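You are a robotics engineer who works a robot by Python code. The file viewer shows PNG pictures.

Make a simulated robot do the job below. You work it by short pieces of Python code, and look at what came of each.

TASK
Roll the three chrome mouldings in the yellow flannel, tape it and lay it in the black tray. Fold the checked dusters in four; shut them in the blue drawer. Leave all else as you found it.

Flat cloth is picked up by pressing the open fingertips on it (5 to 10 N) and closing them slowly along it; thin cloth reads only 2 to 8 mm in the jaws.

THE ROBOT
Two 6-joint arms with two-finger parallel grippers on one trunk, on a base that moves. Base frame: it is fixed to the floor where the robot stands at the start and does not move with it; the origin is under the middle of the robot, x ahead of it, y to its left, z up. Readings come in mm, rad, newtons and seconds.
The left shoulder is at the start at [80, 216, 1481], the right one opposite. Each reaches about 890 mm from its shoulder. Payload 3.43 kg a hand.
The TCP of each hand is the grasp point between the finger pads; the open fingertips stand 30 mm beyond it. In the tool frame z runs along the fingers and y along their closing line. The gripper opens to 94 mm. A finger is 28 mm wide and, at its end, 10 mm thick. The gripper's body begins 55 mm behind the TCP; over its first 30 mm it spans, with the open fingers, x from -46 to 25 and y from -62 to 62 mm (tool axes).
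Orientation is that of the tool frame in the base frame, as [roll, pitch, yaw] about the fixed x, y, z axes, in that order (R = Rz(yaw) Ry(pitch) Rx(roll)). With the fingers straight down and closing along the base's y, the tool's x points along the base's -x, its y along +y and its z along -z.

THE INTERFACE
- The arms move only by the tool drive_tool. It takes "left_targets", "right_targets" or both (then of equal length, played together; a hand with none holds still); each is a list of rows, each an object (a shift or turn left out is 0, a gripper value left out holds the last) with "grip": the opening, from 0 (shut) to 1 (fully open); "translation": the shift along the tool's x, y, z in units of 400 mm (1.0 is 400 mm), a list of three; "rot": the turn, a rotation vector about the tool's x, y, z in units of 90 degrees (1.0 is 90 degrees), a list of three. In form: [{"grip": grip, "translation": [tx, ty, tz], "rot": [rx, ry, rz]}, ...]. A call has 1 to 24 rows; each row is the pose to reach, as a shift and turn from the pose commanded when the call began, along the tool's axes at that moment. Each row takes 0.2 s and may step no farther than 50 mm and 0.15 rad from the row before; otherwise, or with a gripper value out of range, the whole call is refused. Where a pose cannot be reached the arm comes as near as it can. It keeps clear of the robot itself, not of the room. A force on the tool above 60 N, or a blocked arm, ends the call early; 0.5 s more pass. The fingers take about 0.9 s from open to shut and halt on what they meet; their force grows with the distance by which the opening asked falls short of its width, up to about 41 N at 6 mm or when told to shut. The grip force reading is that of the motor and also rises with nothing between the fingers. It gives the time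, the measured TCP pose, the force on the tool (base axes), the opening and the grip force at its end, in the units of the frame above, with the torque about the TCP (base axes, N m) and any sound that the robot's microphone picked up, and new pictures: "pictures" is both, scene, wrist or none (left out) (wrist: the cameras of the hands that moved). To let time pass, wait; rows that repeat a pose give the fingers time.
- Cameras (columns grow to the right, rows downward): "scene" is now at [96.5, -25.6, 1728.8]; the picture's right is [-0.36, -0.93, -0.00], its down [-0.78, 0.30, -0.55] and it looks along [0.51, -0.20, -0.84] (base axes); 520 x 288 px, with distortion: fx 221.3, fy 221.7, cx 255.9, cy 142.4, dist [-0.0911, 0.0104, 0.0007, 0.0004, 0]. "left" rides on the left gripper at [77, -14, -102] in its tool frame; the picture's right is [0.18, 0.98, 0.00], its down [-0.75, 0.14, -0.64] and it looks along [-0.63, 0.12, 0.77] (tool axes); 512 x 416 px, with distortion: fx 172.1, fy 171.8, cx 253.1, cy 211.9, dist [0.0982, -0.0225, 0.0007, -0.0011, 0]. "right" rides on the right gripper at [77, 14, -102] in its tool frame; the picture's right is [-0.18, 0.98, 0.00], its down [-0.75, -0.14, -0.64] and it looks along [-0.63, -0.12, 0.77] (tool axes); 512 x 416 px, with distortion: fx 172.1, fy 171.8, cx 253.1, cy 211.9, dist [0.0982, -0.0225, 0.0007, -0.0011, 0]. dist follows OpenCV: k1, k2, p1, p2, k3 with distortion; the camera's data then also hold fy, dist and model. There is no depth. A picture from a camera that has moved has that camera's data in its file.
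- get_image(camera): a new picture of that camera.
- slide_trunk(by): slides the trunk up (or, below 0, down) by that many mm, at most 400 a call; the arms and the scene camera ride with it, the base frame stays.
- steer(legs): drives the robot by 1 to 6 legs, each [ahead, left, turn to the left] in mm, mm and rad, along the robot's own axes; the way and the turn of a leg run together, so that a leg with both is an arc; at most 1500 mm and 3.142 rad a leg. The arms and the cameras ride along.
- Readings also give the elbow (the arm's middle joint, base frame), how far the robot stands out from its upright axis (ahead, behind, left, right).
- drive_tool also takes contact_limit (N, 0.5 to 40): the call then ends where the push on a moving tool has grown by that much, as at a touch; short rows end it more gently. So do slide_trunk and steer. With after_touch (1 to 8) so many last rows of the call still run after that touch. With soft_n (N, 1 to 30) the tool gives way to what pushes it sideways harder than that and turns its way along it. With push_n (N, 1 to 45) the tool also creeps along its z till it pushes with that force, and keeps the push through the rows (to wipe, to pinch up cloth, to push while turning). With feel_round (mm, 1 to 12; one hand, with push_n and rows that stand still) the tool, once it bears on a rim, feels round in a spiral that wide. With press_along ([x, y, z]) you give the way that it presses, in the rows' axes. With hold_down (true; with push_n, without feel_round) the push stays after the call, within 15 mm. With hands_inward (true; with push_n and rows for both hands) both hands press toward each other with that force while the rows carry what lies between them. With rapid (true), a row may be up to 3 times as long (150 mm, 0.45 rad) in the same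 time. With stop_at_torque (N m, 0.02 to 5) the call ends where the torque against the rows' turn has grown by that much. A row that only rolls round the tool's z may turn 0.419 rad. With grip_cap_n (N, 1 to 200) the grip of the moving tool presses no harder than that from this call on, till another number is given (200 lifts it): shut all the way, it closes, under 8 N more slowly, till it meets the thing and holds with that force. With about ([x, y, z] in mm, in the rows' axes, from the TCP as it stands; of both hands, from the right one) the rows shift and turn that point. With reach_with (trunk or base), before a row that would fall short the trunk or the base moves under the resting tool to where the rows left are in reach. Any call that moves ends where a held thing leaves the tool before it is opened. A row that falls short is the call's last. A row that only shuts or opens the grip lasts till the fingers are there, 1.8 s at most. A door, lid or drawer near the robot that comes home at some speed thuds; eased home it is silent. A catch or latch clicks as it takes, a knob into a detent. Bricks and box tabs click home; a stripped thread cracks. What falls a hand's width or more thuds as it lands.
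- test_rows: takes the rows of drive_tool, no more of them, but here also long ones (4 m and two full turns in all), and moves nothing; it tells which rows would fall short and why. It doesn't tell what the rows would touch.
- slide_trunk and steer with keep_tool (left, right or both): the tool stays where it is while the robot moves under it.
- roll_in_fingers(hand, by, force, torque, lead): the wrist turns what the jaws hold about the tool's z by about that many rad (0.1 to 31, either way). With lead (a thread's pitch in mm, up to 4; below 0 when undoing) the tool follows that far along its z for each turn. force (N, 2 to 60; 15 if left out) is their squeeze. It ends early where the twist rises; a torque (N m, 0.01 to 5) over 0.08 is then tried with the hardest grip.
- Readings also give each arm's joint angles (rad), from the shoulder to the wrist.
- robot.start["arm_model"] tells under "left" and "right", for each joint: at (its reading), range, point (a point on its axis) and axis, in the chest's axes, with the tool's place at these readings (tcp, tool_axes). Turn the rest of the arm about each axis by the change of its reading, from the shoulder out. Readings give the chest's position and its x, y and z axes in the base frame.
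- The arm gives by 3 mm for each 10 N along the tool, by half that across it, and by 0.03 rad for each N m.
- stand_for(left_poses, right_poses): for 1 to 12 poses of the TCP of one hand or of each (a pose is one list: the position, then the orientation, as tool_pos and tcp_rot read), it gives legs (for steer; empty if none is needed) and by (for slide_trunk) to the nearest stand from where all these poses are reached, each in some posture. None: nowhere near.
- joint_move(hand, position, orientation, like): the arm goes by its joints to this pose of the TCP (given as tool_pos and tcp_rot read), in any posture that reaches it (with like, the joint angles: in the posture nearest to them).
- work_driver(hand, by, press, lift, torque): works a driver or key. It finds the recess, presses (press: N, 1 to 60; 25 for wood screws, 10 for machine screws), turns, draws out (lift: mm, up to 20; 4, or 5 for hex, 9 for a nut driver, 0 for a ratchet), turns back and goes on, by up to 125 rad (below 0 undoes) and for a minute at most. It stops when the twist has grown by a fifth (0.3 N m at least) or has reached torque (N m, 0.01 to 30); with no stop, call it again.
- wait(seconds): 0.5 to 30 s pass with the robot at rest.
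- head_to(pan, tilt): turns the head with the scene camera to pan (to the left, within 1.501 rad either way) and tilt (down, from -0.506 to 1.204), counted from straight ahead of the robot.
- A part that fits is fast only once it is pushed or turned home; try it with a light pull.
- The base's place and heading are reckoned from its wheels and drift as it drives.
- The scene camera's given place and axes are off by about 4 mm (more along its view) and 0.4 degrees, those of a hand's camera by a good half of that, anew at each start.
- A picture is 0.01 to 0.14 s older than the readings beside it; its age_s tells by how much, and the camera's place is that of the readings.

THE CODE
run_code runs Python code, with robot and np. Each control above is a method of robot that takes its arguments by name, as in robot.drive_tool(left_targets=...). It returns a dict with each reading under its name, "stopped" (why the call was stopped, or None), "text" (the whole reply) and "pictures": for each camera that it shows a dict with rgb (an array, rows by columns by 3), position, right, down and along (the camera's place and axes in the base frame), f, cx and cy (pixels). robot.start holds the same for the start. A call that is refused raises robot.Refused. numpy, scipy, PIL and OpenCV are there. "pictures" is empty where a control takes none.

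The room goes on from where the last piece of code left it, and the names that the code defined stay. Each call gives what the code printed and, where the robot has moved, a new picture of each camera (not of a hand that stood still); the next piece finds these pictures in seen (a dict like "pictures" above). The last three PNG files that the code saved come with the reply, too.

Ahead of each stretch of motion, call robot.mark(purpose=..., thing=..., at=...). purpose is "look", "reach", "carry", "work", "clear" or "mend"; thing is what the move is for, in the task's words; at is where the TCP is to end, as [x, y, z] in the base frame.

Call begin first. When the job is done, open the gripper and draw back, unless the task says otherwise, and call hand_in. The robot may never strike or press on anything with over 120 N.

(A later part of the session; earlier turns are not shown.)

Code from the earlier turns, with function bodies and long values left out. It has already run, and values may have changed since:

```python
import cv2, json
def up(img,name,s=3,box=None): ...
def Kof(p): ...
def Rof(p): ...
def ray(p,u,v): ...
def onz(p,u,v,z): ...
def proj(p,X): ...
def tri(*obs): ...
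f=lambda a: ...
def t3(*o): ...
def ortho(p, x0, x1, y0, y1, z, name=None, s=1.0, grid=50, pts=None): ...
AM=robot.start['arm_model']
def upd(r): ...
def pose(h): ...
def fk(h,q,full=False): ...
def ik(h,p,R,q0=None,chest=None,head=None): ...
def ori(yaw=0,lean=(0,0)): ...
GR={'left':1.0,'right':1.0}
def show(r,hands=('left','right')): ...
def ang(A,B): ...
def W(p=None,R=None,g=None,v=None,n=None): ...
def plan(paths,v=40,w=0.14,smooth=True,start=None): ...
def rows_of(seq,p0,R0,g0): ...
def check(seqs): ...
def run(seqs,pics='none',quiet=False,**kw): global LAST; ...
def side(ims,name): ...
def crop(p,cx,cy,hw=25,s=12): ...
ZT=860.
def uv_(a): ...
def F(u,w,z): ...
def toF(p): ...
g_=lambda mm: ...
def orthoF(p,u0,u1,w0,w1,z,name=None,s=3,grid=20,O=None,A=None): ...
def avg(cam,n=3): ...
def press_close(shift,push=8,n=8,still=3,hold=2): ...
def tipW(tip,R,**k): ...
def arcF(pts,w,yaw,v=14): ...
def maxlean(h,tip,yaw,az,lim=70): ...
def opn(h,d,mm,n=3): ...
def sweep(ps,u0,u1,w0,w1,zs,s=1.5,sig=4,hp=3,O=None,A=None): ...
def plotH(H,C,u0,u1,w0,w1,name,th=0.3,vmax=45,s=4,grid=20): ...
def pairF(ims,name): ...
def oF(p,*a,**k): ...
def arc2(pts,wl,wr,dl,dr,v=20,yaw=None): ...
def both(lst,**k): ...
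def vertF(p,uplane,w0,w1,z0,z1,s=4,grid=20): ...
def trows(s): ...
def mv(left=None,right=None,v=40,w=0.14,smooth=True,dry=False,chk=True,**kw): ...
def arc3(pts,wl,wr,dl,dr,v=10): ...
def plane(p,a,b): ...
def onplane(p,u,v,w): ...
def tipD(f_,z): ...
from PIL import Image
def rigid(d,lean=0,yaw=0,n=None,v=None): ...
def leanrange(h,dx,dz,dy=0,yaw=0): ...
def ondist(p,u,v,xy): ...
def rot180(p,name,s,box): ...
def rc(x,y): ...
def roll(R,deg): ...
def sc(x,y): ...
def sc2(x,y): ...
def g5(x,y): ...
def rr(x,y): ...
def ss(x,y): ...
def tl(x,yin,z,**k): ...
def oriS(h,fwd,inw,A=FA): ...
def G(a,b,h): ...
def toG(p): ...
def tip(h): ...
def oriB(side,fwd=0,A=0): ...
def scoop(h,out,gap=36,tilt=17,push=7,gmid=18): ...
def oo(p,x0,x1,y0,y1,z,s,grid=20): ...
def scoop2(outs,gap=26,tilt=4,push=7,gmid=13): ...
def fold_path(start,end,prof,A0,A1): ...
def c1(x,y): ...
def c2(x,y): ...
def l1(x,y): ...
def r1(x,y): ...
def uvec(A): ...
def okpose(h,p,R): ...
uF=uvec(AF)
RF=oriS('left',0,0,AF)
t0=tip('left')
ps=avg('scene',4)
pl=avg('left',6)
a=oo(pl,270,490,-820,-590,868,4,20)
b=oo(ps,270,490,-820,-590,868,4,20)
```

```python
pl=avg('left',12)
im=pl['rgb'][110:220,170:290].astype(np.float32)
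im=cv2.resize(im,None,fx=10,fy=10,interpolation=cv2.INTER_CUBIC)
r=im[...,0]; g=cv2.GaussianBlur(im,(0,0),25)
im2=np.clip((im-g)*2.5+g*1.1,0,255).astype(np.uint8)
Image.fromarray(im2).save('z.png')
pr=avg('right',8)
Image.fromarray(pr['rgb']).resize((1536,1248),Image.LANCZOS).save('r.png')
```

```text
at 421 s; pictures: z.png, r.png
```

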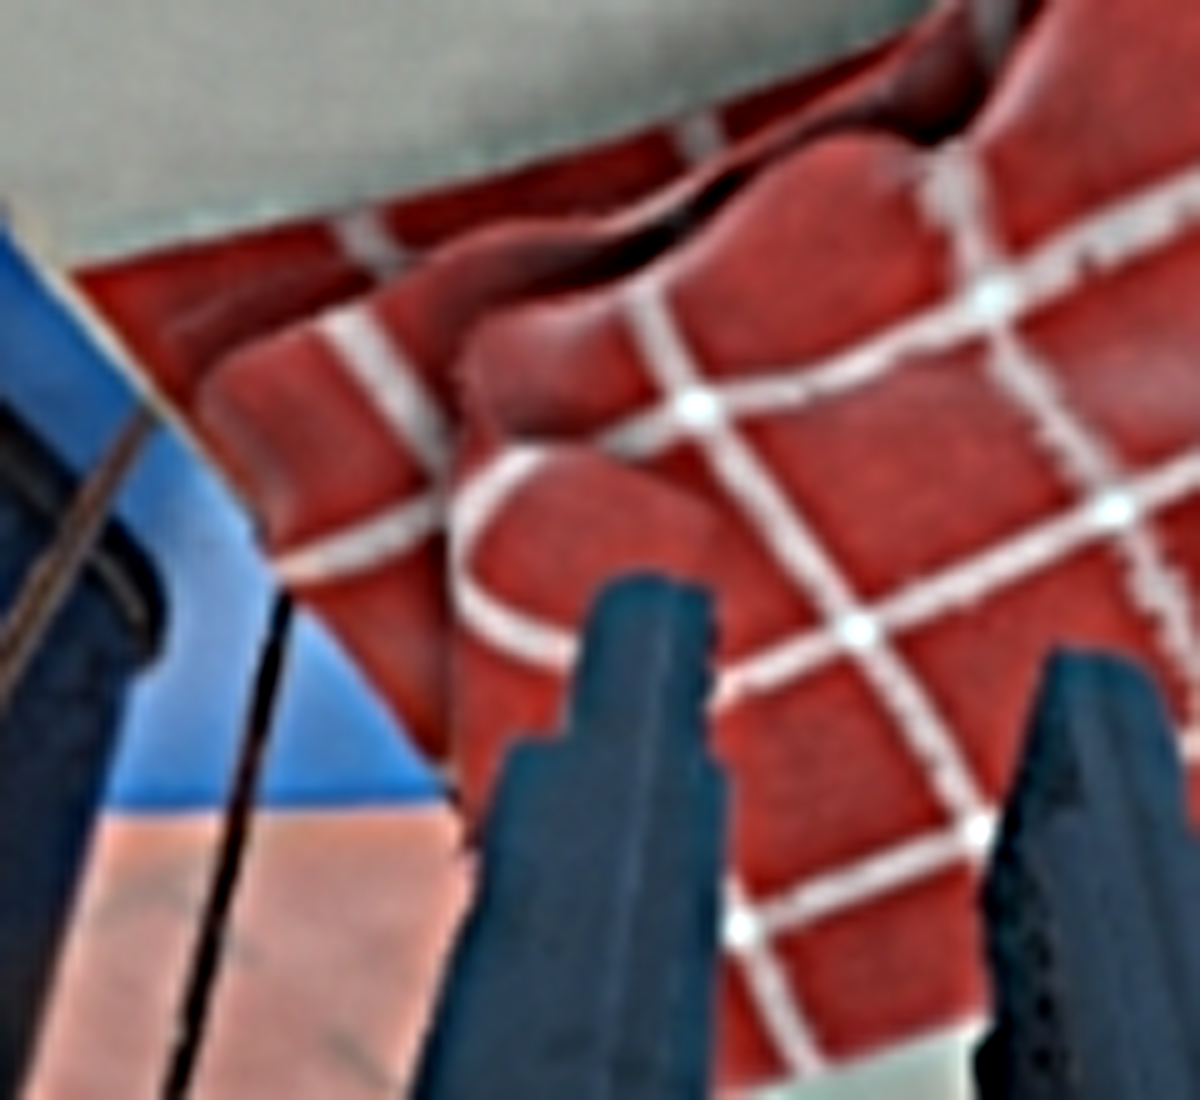

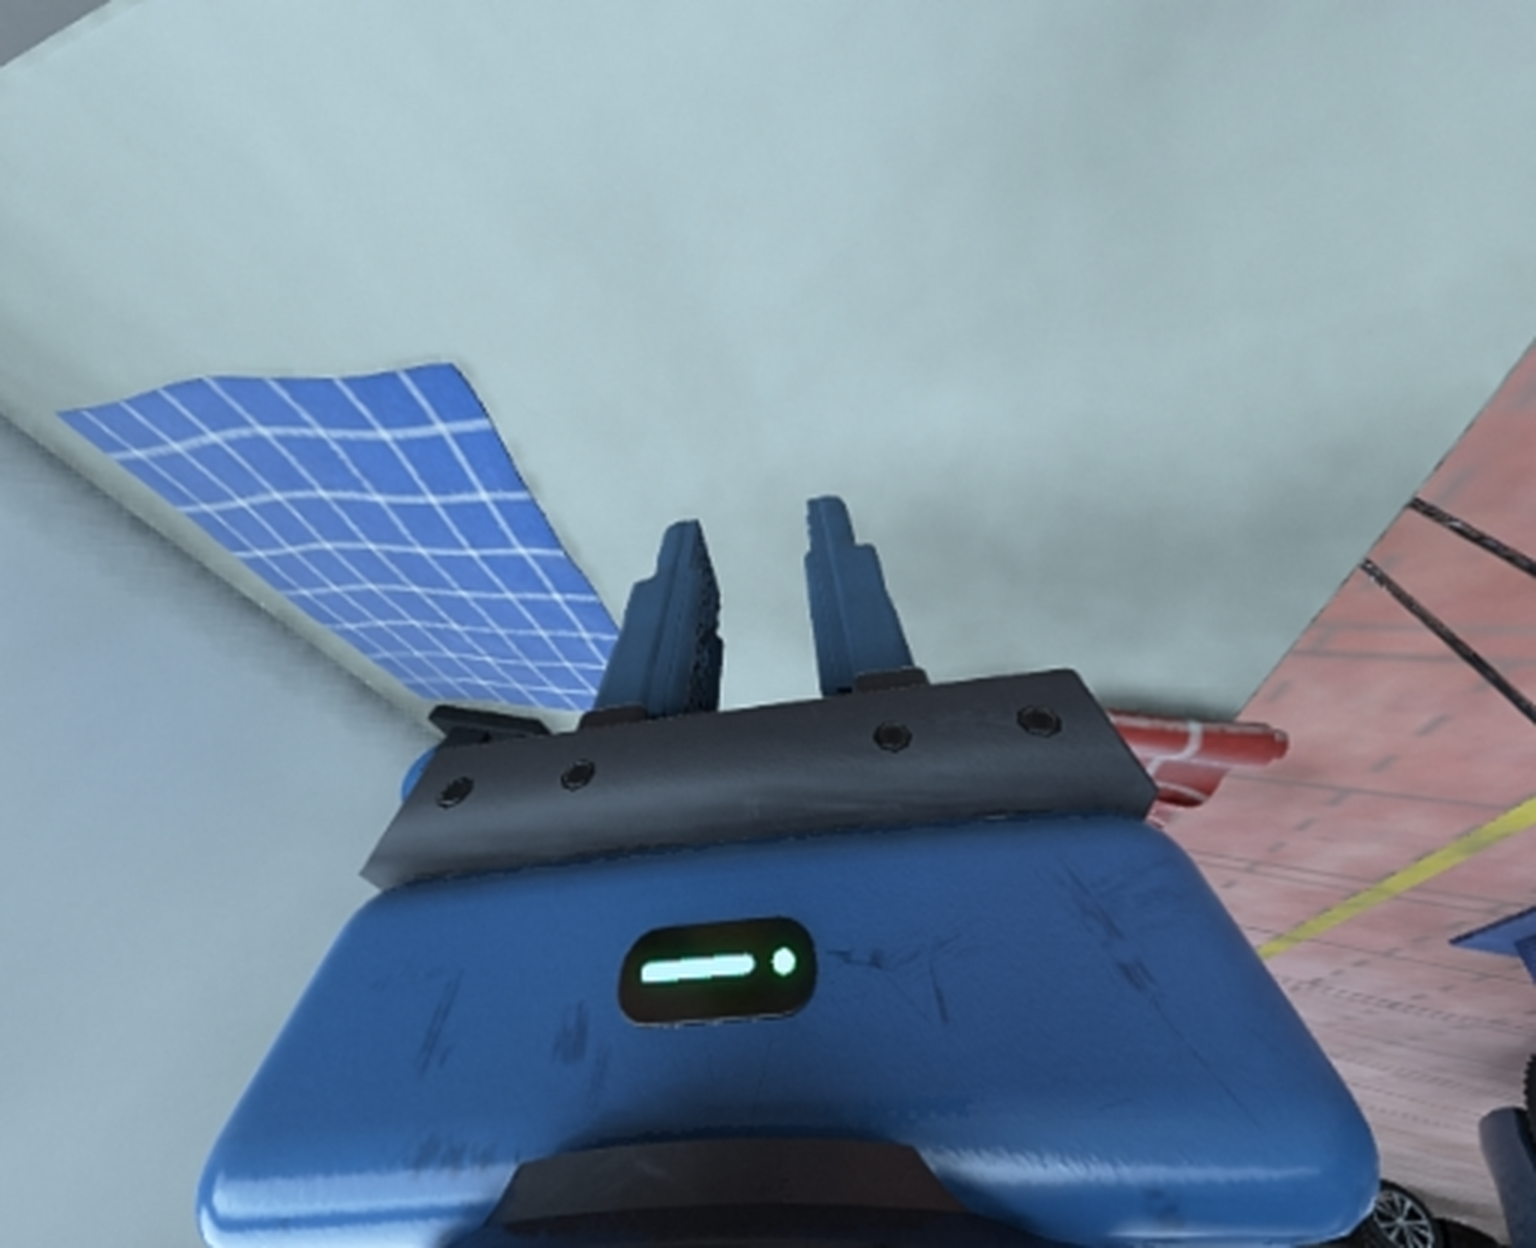

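```python
a=oo(ps,600,1000,-1080,-680,861,2.2,20);b=oo(pr,600,1000,-1080,-680,861,2.2,20);c=oo(pl,600,1000,-1080,-680,861,2.2,20)
Image.fromarray(np.hstack([a,b])).save('o.png')
print(pose('left')[0],pose('right')[0],GR)
```

```text
[ 377.4 -668.5  971.1] [ 480.3 -983.2  977.7] {'left': 0.2978723404255319, 'right': 0.3191489361702128}
at 421 s; pictures: _t.png, o.png
```

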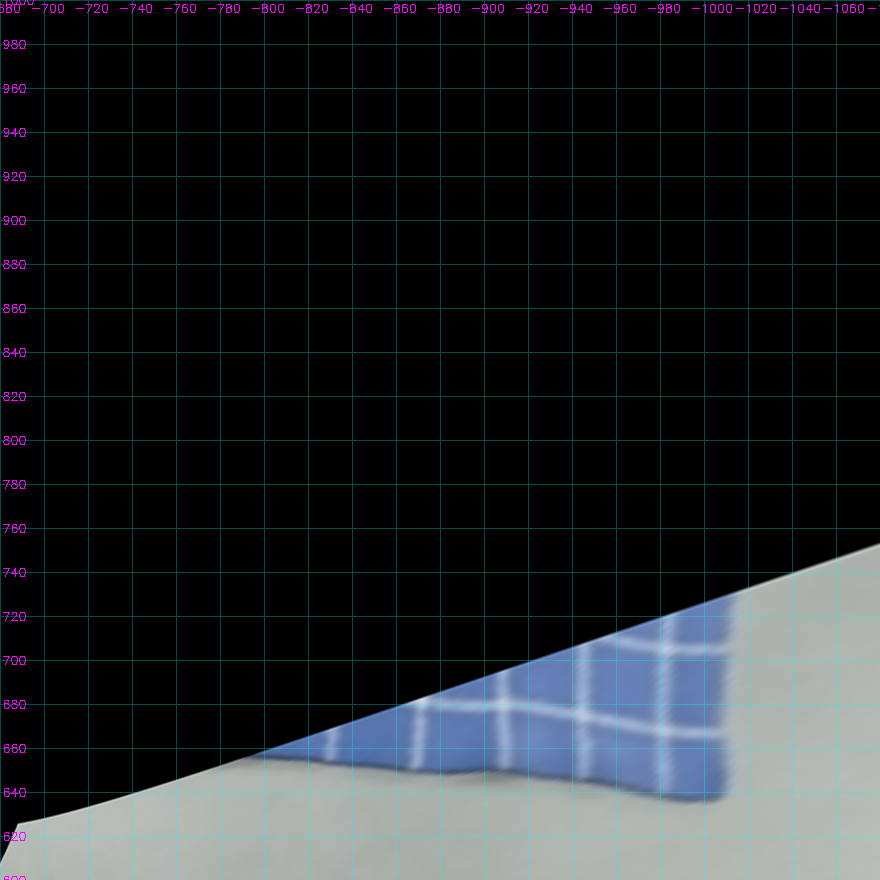

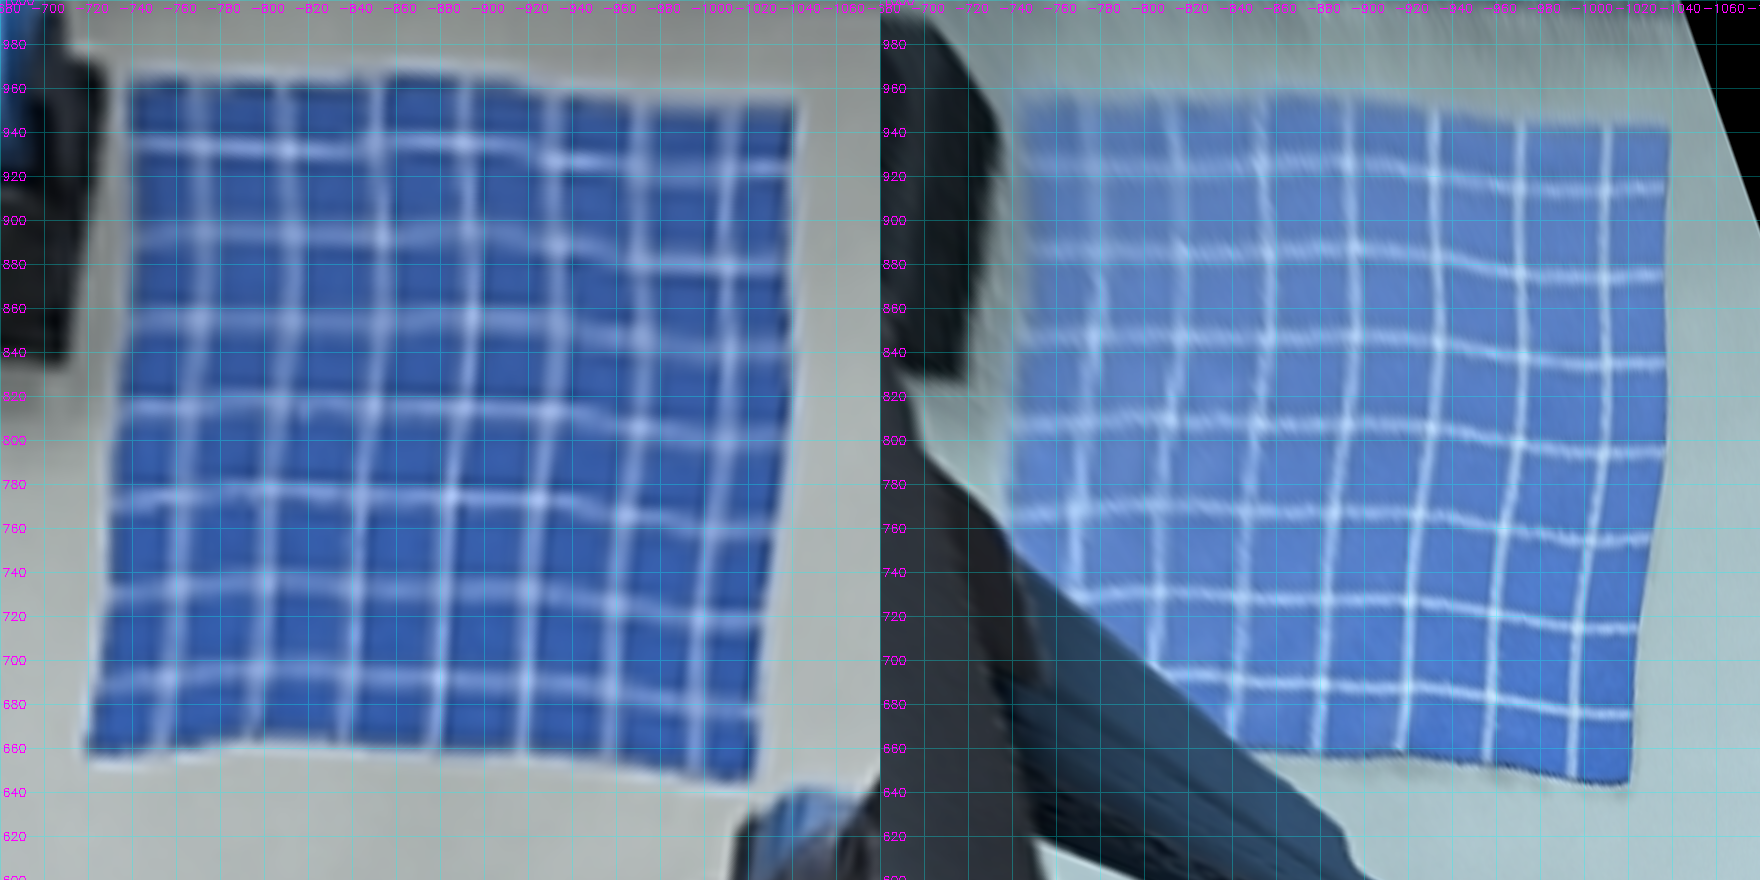

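```python
RL=oriS('left',0,0,-1); RR=oriS('right',0,0,-4)
tl=np.array([666,-735,ZT+32]);tr=np.array([655,-1007,ZT+32])
robot.mark(purpose='reach',thing='blue checked duster',at=(tl+[0,0,30]).tolist())
L=[tipW([560,-705,ZT+65],oriS('left',5,2,-14),g=g_(30)),tipW(tl,RL,g=g_(30))]
Rr=[tipW([590,-995,ZT+65],oriS('right',7,3,-5),g=g_(30)),tipW(tr,RR,g=g_(30))]
print(mv(left=L,right=Rr,dry=True))
mv(left=L,right=Rr,v=42)
pl=avg('left',4);pr=avg('right',4)
a=oo(pl,610,730,-790,-670,861,6,10);b=oo(pr,600,720,-1070,-950,861,6,10)
Image.fromarray(np.hstack([a,b])).save('o.png')
print(tip('left'),tip('right'))
```

```text
every row is in reach
check left 8 rows; bad [] max joint step 0.27 end q [-0.2, 0.58, 0.0, 1.07, -0.0, -1.65, -1.35]
check right 8 rows; bad [] max joint step 0.2 end q [-0.1, 0.56, 0.0, 1.12, 0.0, -1.67, -1.45]
True
t 423.9 stopped: None
  left [667.4, -733.6, 921.0] [3.138, 0.0, 1.555] F [0.3, 0.6, 0.6] open 31.0 gf 0.0 q [-0.19, 0.58, 0.0, 1.08, -0.0, -1.65, -1.35]
  right [655.7, -1007.7, 921.5] [3.14, 0.007, -1.642] F [-0.4, -0.3, 2.8] open 30.1 gf 0.1 q [-0.09, 0.55, 0.0, 1.12, 0.01, -1.67, -1.45]
  >> left joints allow a turn about the tool's z of: [1.571, -4.363] | right joints allow a turn about the tool's z of: [4.363, -1.571]
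[ 667.50776593 -733.60170245  891.00019361] [  655.66728148 -1007.48713489   891.50077304]
at 424 s; pictures: scene, right, left, _t.png, o.png
```

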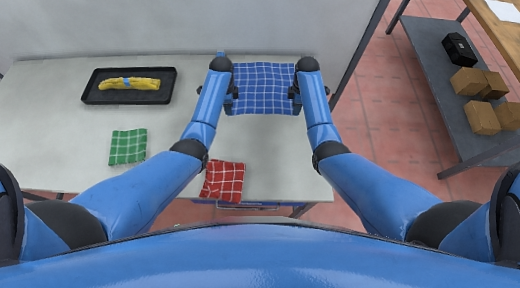

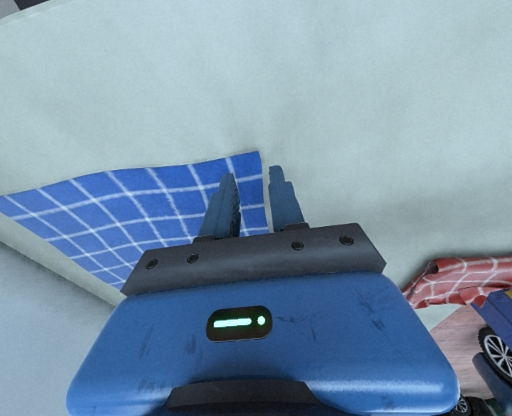

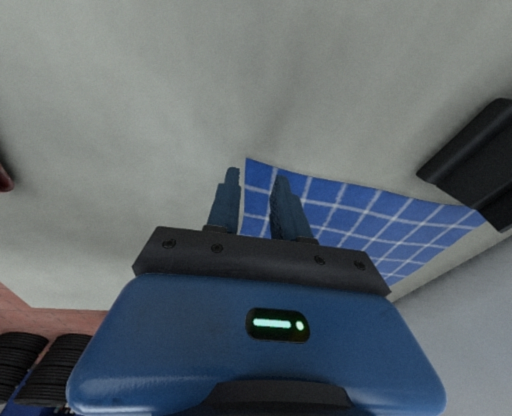

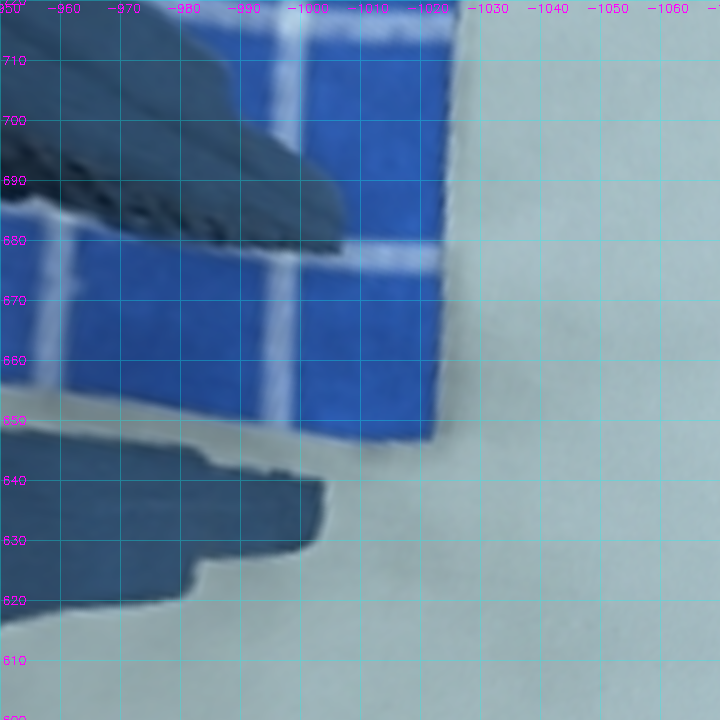

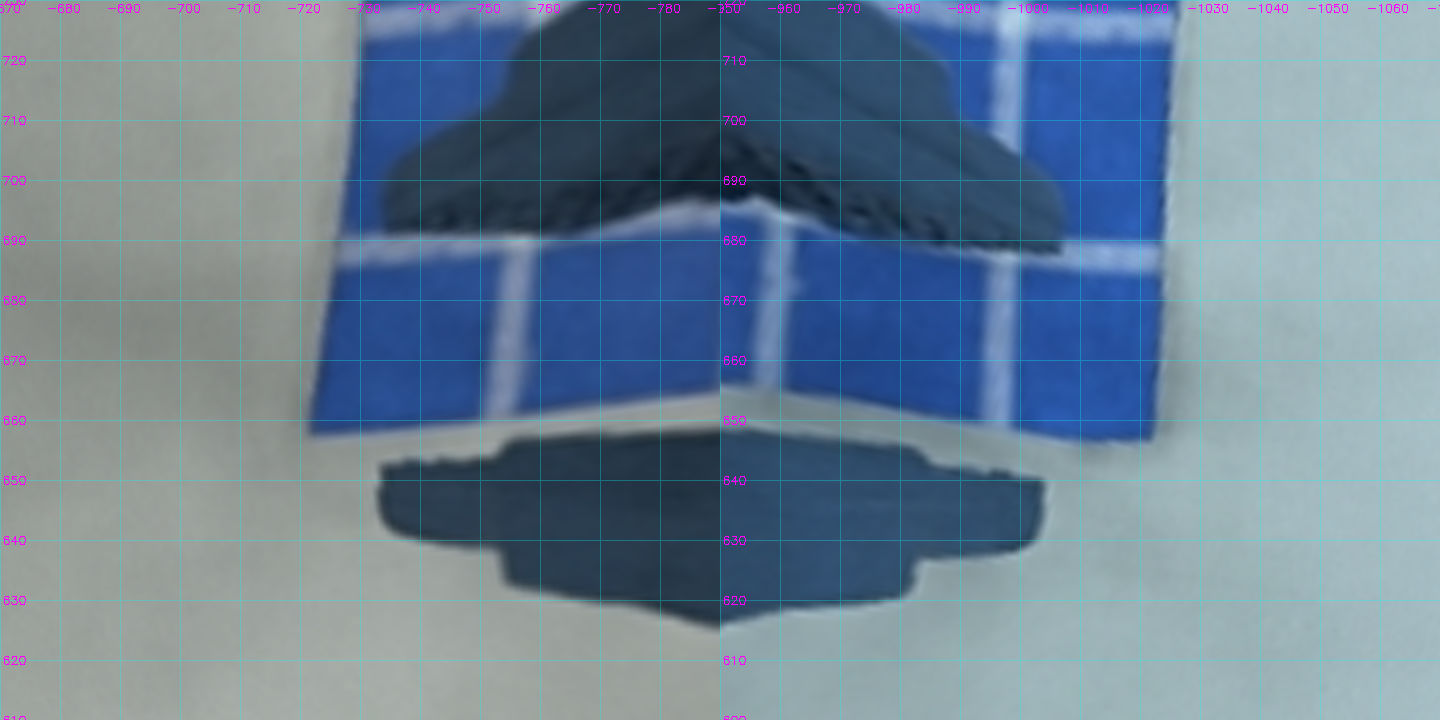

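```python
RL=oriS('left',0,0,1); RR=oriS('right',0,0,-4)
tl=np.array([669.8,-737.5,ZT+5]);tr=np.array([658,-1008,ZT+5])
robot.mark(purpose='reach',thing='blue checked duster',at=(tl+[0,0,28]).tolist())
mv(left=[tipW(tl,RL,n=3)],right=[tipW(tr,RR,n=3)],v=14)
press_close({'left':uvec(1)*11,'right':uvec(-4)*11},push=7.5)
print(tip('left'),tip('right'))
```

```text
t 425.6 stopped: None
  left [667.9, -738.1, 896.5] [3.142, -0.002, 1.586] F [0.7, 0.5, 1.8] open 31.0 gf 0.1 q [-0.2, 0.6, 0.0, 0.97, -0.0, -1.56, -1.31]
  right [656.9, -1007.4, 895.1] [3.141, -0.002, -1.642] F [-1.4, -3.3, 2.9] open 30.1 gf 0.0 q [-0.1, 0.57, 0.0, 1.01, -0.0, -1.58, -1.44]
  >> left joints allow a turn about the tool's z of: [1.571, -4.189] | right joints allow a turn about the tool's z of: [4.363, -1.571]
t 428.4 stopped: None
  left [678.3, -737.9, 890.9] [3.138, 0.002, 1.586] F [-2.1, 0.2, 8.4] open 2.6 gf 41.2 q [-0.19, 0.65, 0.0, 0.86, 0.0, -1.5, -1.32]
  right [667.8, -1008.5, 891.6] [3.141, -0.003, -1.642] F [-2.9, 0.2, 5.5] open 2.2 gf 41.2 q [-0.09, 0.62, 0.0, 0.91, -0.0, -1.53, -1.45]
  >> left joints allow a turn about the tool's z of: [1.571, -4.189] | right joints allow a turn about the tool's z of: [4.363, -1.571]
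[ 678.4086791  -737.95835406  860.90025361] [  667.77586254 -1008.58850689   861.60014027]
at 428 s; pictures: scene, right, left
```

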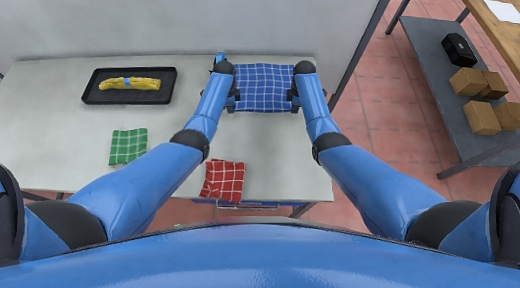

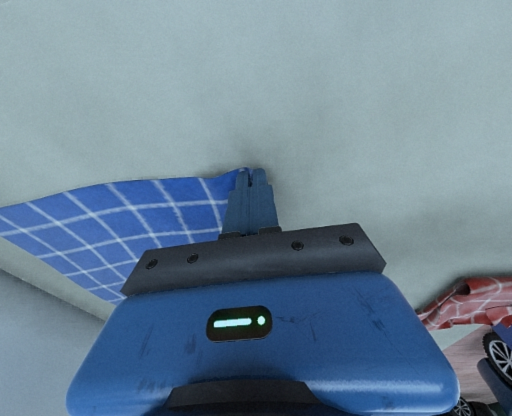

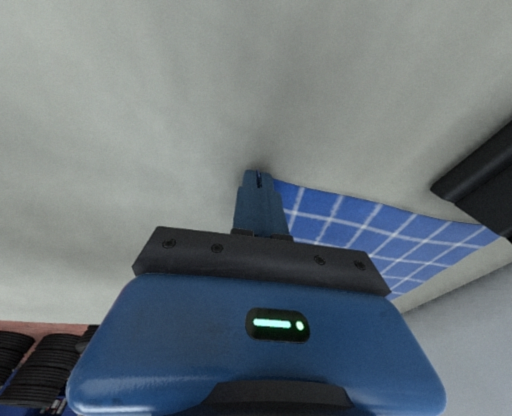

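```python
t0l,t0r=tip('left'),tip('right')
def both(prof,t0l=t0l,t0r=t0r):
    L=[tipW([t0l[0]+dx,t0l[1]+dy,ZT+h],oriS('left',f,0,-2)) for dx,dy,h,f in prof]
    R=[tipW([t0r[0]+dx,t0r[1]+dy,ZT+h],oriS('right',f,0,-3)) for dx,dy,h,f in prof]
    return L,R
L,Rr=both([(-6,0,18,3),(-50,0,48,10),(-140,1,80,18),(-240,3,98,24)])
print(mv(left=L,right=Rr,dry=True,v=24))
for f in (0,-10,-20,-30):
    print(f,[okpose(h,np.array([x,y,ZT+12])-30*oriS(h,f,0,-2)[:,2],oriS(h,f,0,-2)) for h,x,y in (('left',645,-737),('right',635,-1007))])
robot.mark(purpose='work',thing='blue checked duster',at=L[-1]['p'].tolist())
mv(left=L,right=Rr,v=24)
ps=avg('scene',4);pl=avg('left',4);pr=avg('right',4)
a=oo(ps,400,760,-1080,-680,861,2.2,20)
b=oo(pl,400,760,-880,-680,861,2.2,20);c=oo(pr,400,760,-1080,-880,861,2.2,20)
Image.fromarray(np.hstack([a,b,c])).save('o.png')
print(tip('left'),tip('right'))
```

```text
every row is in reach
check left 14 rows; bad [] max joint step 0.19 end q [-0.49, -0.25, 0.0, 2.29, -0.2, -1.67, -1.13]
check right 14 rows; bad [] max joint step 0.18 end q [-0.2, -0.32, 0.0, 2.35, -0.08, -1.62, -1.38]
True
0 [True, True]
-10 [True, True]
-20 [False, True]
-30 [False, False]
t 432.4 stopped: None
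  left [427.3, -735.4, 983.5] [2.73, -0.002, 1.543] F [0.6, 1.4, 0.9] open 2.6 gf 41.2 q [-0.5, -0.24, 0.0, 2.29, -0.2, -1.68, -1.12]
  right [414.2, -1005.0, 982.5] [-2.726, 0.0, -1.622] F [-0.6, -0.9, 3.4] open 2.2 gf 41.2 q [-0.21, -0.33, 0.0, 2.35, -0.09, -1.62, -1.38]
  >> left joints allow a turn about the tool's z of: [1.745, -4.014] | right joints allow a turn about the tool's z of: [4.363, -1.571]
[ 439.2989763  -735.67860309  956.00551059] [  426.29609199 -1005.6199062    955.05368376]
at 432 s; pictures: scene, right, left, _t.png, o.png
```

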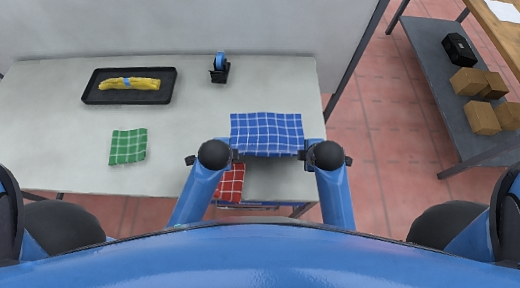

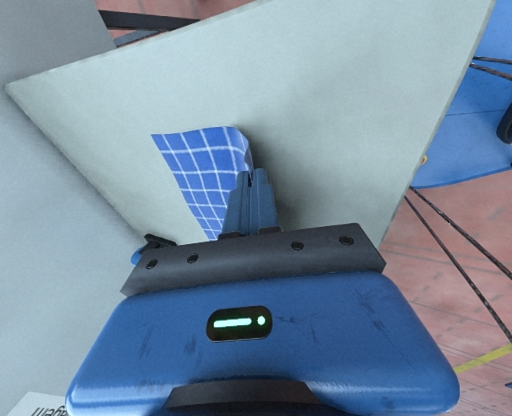

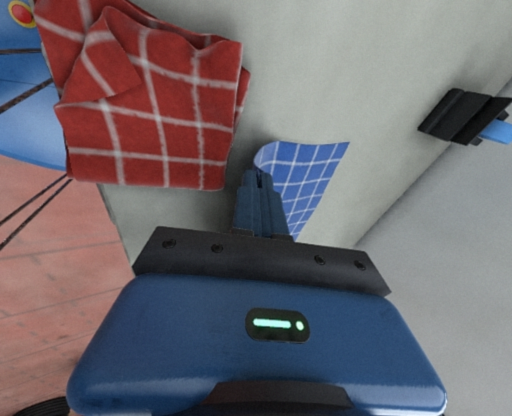

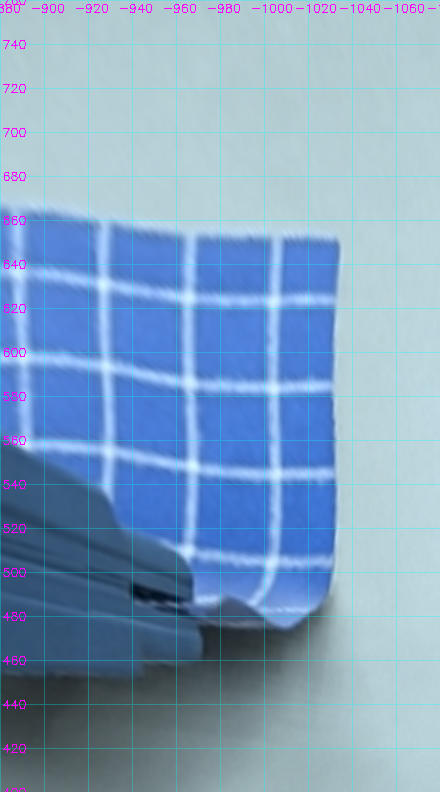

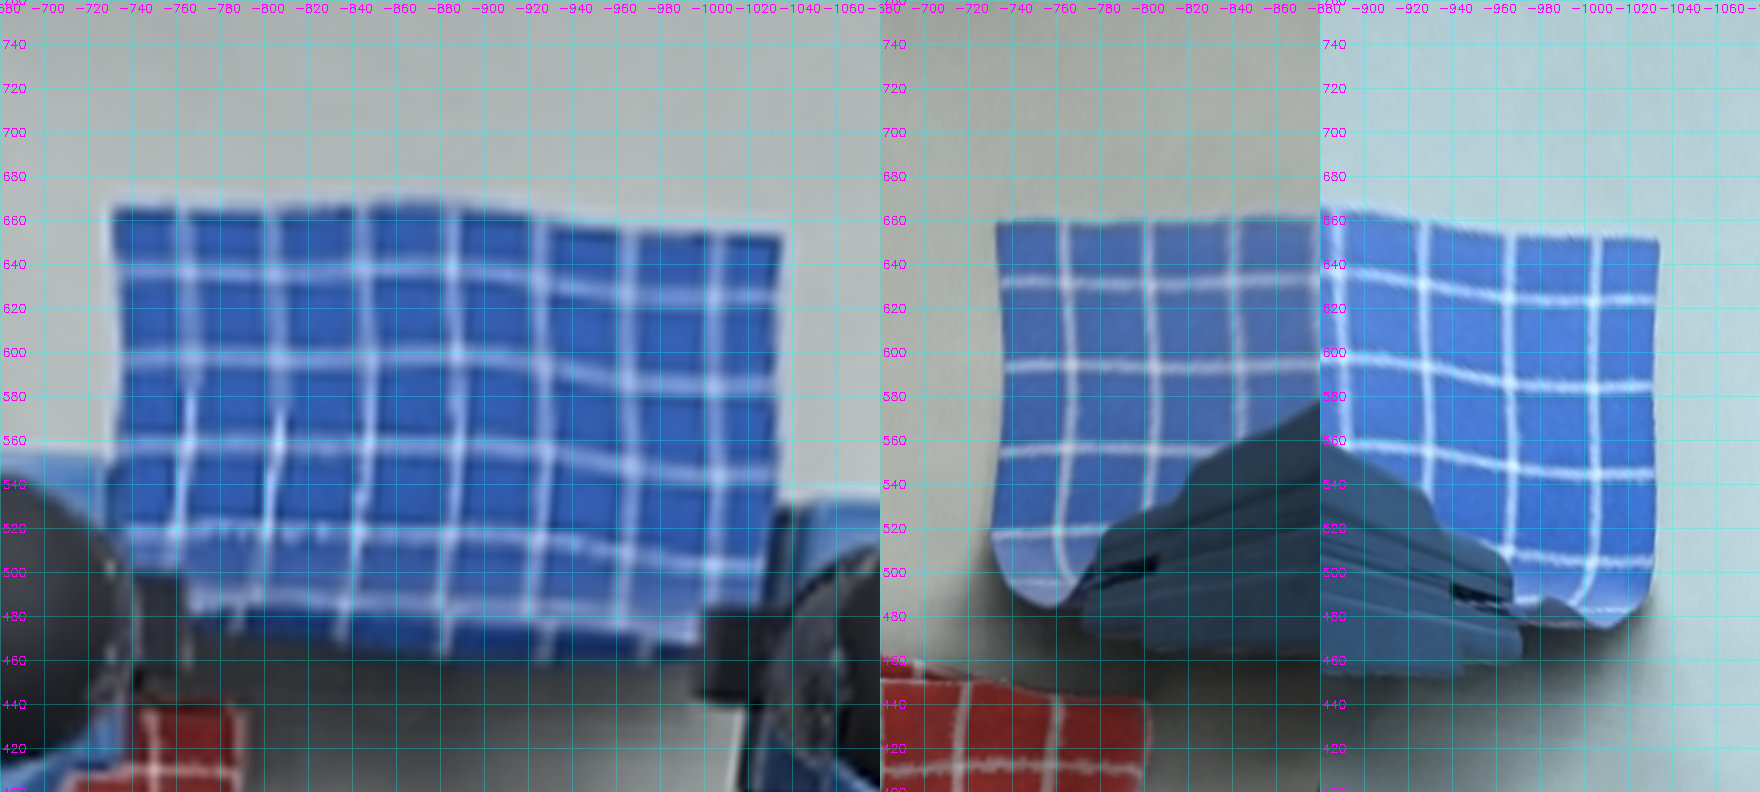

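```python
prof=[(-30,3,108,26),(10,6,111,24),(55,9,97,17),(88,11,69,8),(110,12,40,-2),(123,12,15,-9)]
L=[tipW([510+dx,-735.5-dy,ZT+h],oriS('left',f,0,-2)) for dx,dy,h,f in prof]
Rr=[tipW([499.5+dx,-1006-dy*1.05,ZT+h],oriS('right',f,0,-2.5)) for dx,dy,h,f in prof]
print(mv(left=L,right=Rr,dry=True,v=22))
robot.mark(purpose='work',thing='blue checked duster',at=L[-1]['p'].tolist())
mv(left=L,right=Rr,v=22)
ps=avg('scene',4);pl=avg('left',4);pr=avg('right',4)
a=oo(ps,460,720,-1080,-680,865,2.5,20)
b=oo(pl,460,720,-830,-680,863,2.5,20);c=oo(pr,460,720,-1080,-930,863,2.5,20)
Image.fromarray(np.hstack([a,b,c])).save('o.png')
print(tip('left'),tip('right'))
```

```text
every row is in reach
check left 15 rows; bad [] max joint step 0.18 end q [-0.22, 0.61, 0.0, 0.95, 0.04, -1.72, -1.34]
check right 15 rows; bad [] max joint step 0.18 end q [-0.07, 0.57, 0.0, 1.02, 0.01, -1.75, -1.5]
True
t 435.9 stopped: None
  left [638.6, -748.0, 904.0] [-2.991, -0.004, 1.536] F [0.2, 0.3, 0.9] open 2.6 gf 41.3 q [-0.22, 0.61, 0.0, 0.97, 0.03, -1.72, -1.34]
  right [628.5, -1018.8, 904.6] [2.992, -0.004, -1.613] F [-1.8, 2.0, 3.1] open 2.2 gf 41.6 q [-0.08, 0.57, 0.0, 1.04, 0.01, -1.75, -1.5]
  >> left joints allow a turn about the tool's z of: [1.571, -4.363] | right joints allow a turn about the tool's z of: [4.363, -1.396]
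[ 634.10612874 -747.72485322  874.33976711] [  624.02791441 -1018.72991469   874.93528125]
at 436 s; pictures: scene, right, left, _t.png, o.png
```

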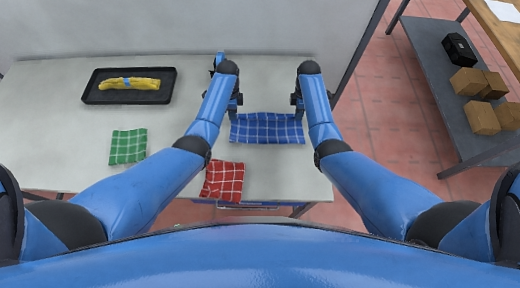

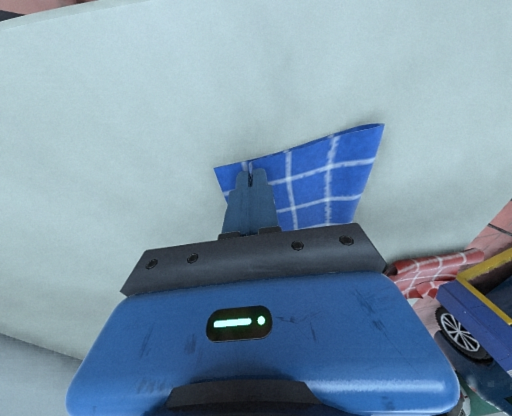

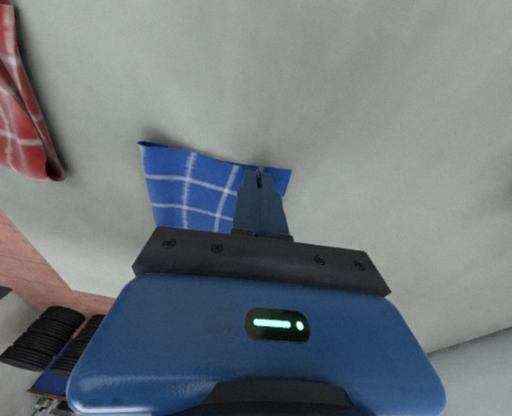

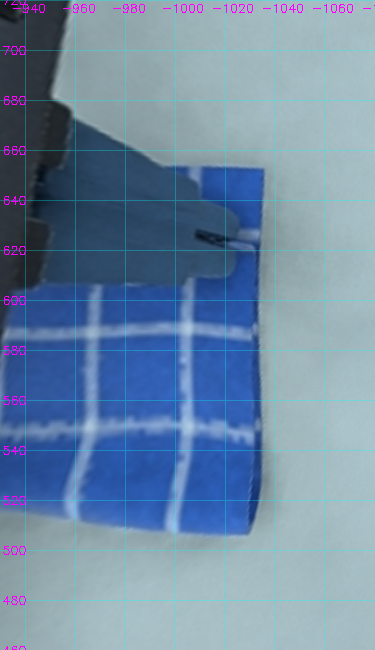

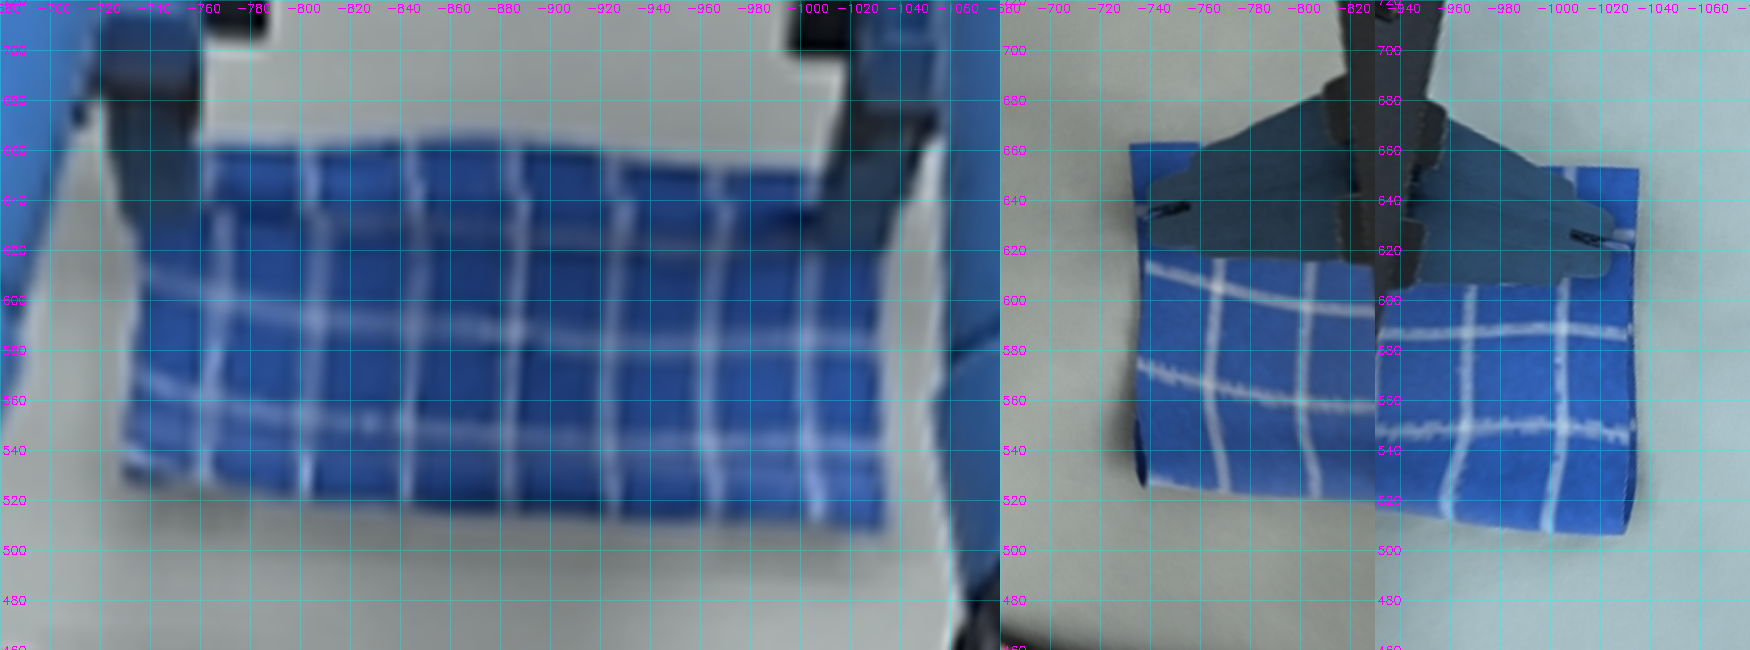

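```python
tl,tr=tip('left'),tip('right');RL=pose('left')[1];RR=pose('right')[1]
robot.mark(purpose='clear',thing='blue checked duster',at=[660,-745,ZT+100])
L=[tipW(tl+[-9,1,-1],RL,n=2),tipW(tl+[6,1,-2],RL,g=g_(30),n=4),tipW(tl+[34,1,-2],oriS('left',-4,0,-2),n=3),tipW(tl+[42,3,25],oriS('left',2,0,-2),n=2),tipW(tl+[20,8,60],oriS('left',10,0,-2),n=2)]
Rr=[tipW(tr+[0,0,-2],RR,n=2),tipW(tr+[15,0,-3],RR,g=g_(30),n=4),tipW(tr+[40,0,-3],oriS('right',-4,0,-2),n=3),tipW(tr+[48,0,25],oriS('right',2,0,-2),n=2),tipW(tr+[25,-3,60],oriS('right',10,0,-2),n=2)]
print(mv(left=L,right=Rr,dry=True,smooth=False))
mv(left=L,right=Rr,smooth=False)
ps=avg('scene',4);pl=avg('left',4);pr=avg('right',4)
a=oo(ps,460,720,-1080,-680,865,2.5,20)
b=oo(pl,460,720,-830,-680,863,2.5,20);c=oo(pr,460,720,-1080,-930,863,2.5,20)
Image.fromarray(np.hstack([a,b,c])).save('o.png')
print(tip('left'),tip('right'))
```

```text
every row is in reach
check left 13 rows; bad [] max joint step 0.2 end q [-0.23, 0.43, 0.0, 1.45, -0.04, -1.71, -1.34]
check right 13 rows; bad [] max joint step 0.2 end q [-0.08, 0.42, 0.0, 1.47, -0.01, -1.71, -1.51]
True
t 439.1 stopped: None
  left [647.3, -739.4, 965.3] [2.97, 0.005, 1.534] F [1.2, 0.6, 1.0] open 30.4 gf 0.0 q [-0.22, 0.43, 0.0, 1.44, -0.04, -1.71, -1.35]
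  right [642.0, -1021.6, 965.3] [-2.972, 0.003, -1.604] F [0.1, -2.1, 2.0] open 29.8 gf 0.1 q [-0.08, 0.42, 0.0, 1.46, -0.01, -1.71, -1.51]
  >> left joints allow a turn about the tool's z of: [1.571, -4.363] | right joints allow a turn about the tool's z of: [4.363, -1.396]
[ 652.41365023 -739.73614512  935.74094745] [  647.06357982 -1021.67943365   935.73052503]
at 439 s; pictures: scene, right, left, _t.png, o.png
```

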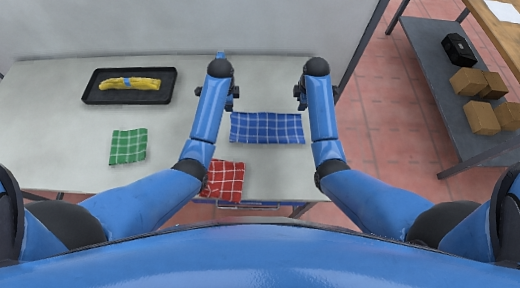

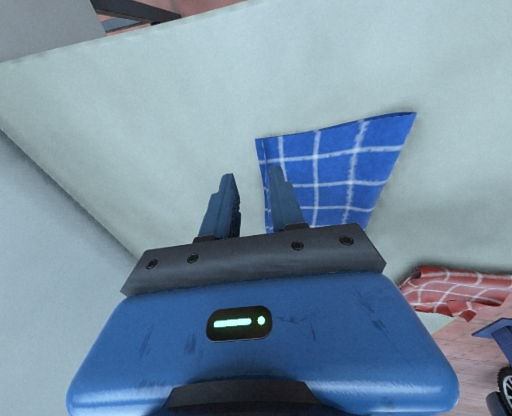

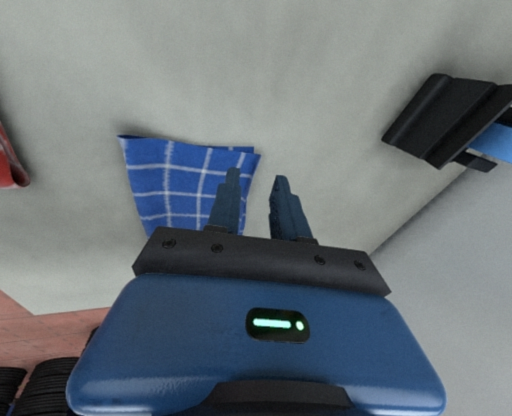

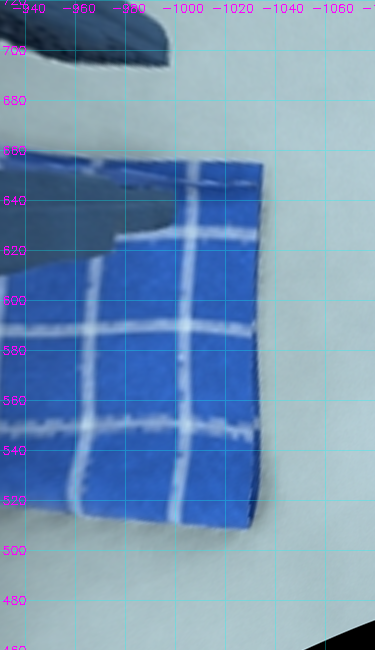

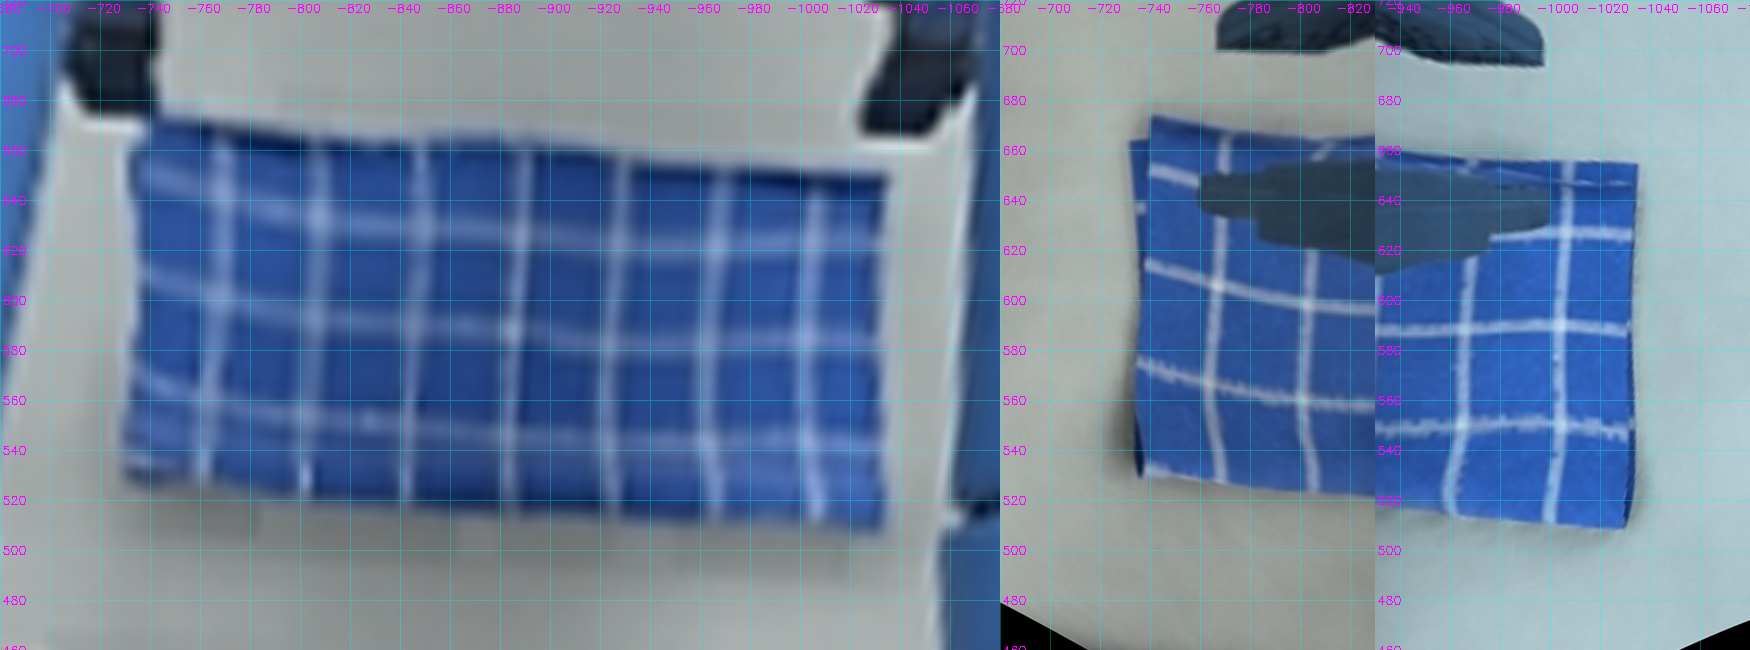

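```python
def segd(a,b,c,d):
    t=np.linspace(0,1,15);P=a[None]+(b-a)[None]*t[:,None];Q=c[None]+(d-c)[None]*t[:,None]
    return np.sqrt(((P[:,None]-Q[None])**2).sum(-1)).min()
A2=-92.5
def poses2(inw,fw=(12,8,5,0,-3)):
    out={'left':[],'right':[]}
    for (f,h),fwd in zip([(0,2),(.2,80),(.5,112),(.8,85),(1,16)],fw):
        for hd,s,e in (('left',(652,-750),(640,-1008)),('right',(546,-748),(532,-1006))):
            R=oriS(hd,fwd,inw[hd],A2);p=np.array([s[0]+(e[0]-s[0])*f,s[1]+(e[1]-s[1])*f,ZT+h])-30*R[:,2]
            out[hd].append((p,R))
    return out
def evalst(bx,by,hd,cz,P):
    c=np.array([bx,by,cz]);qs={};err=0;pts={};mg=9
    for h in P:
        q=np.array([0,.3,0,1.5,0,-1.7,(-.5 if h=='left' else -2.2)]);qs[h]=[];pts[h]=[]
        rg=np.array(AM[h]['range'])
        for p,R in P[h]:
            q,e=ik(h,p,R,q0=q,chest=c,head=np.radians(hd));err=max(err,e);qs[h].append(q)
            idx=[0,1,3,4,5,6];mg=min(mg,np.minimum(q[idx]-rg[idx,0],rg[idx,1]-q[idx]).min())
            T,A,pp=fk(h,q,True);pts[h].append((pp[3],pp[5],T-A[:,2]*70))
    d=min(min(segd(l[i],l[i+1],r[j],r[j+1]) for i,j in((0,0),(0,1),(1,0))) for l,r in zip(pts['left'],pts['right']))
    return err,round(mg,2),round(d),qs
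res=[]
P=poses2({'left':8,'right':10})
for bx in (40,90):
  for by in (-520,-600,-680):
    for hd in (-25,-40,-55):
      for cz in (1420,):
        e,mg,d,qs=evalst(bx,by,hd,cz,P);print(bx,by,hd,cz,'err',e,'margin',mg,'d',d)
```

```text
40 -520 -25 1420 err 138.3 margin 0.19 d 116
40 -520 -40 1420 err 95.7 margin 0.19 d 97
40 -520 -55 1420 err 55.7 margin 0.13 d 83
40 -600 -25 1420 err 92.9 margin 0.18 d 84
40 -600 -40 1420 err 52.0 margin 0.13 d 77
40 -600 -55 1420 err 14.3 margin 0.02 d 64
40 -680 -25 1420 err 51.6 margin 0.14 d 60
40 -680 -40 1420 err 12.4 margin 0.02 d 47
40 -680 -55 1420 err 18.1 margin -0.0 d 41
90 -520 -25 1420 err 118.5 margin 0.14 d 111
90 -520 -40 1420 err 76.8 margin 0.18 d 105
90 -520 -55 1420 err 36.9 margin 0.08 d 94
90 -600 -25 1420 err 72.2 margin 0.11 d 90
90 -600 -40 1420 err 32.0 margin 0.07 d 83
90 -600 -55 1420 err 9.7 margin -0.0 d 69
90 -680 -25 1420 err 29.8 margin 0.07 d 64
90 -680 -40 1420 err 11.3 margin -0.0 d 57
90 -680 -55 1420 err 27.0 margin -0.0 d 38
at 439 s; pictures: none, as the robot has not moved
```

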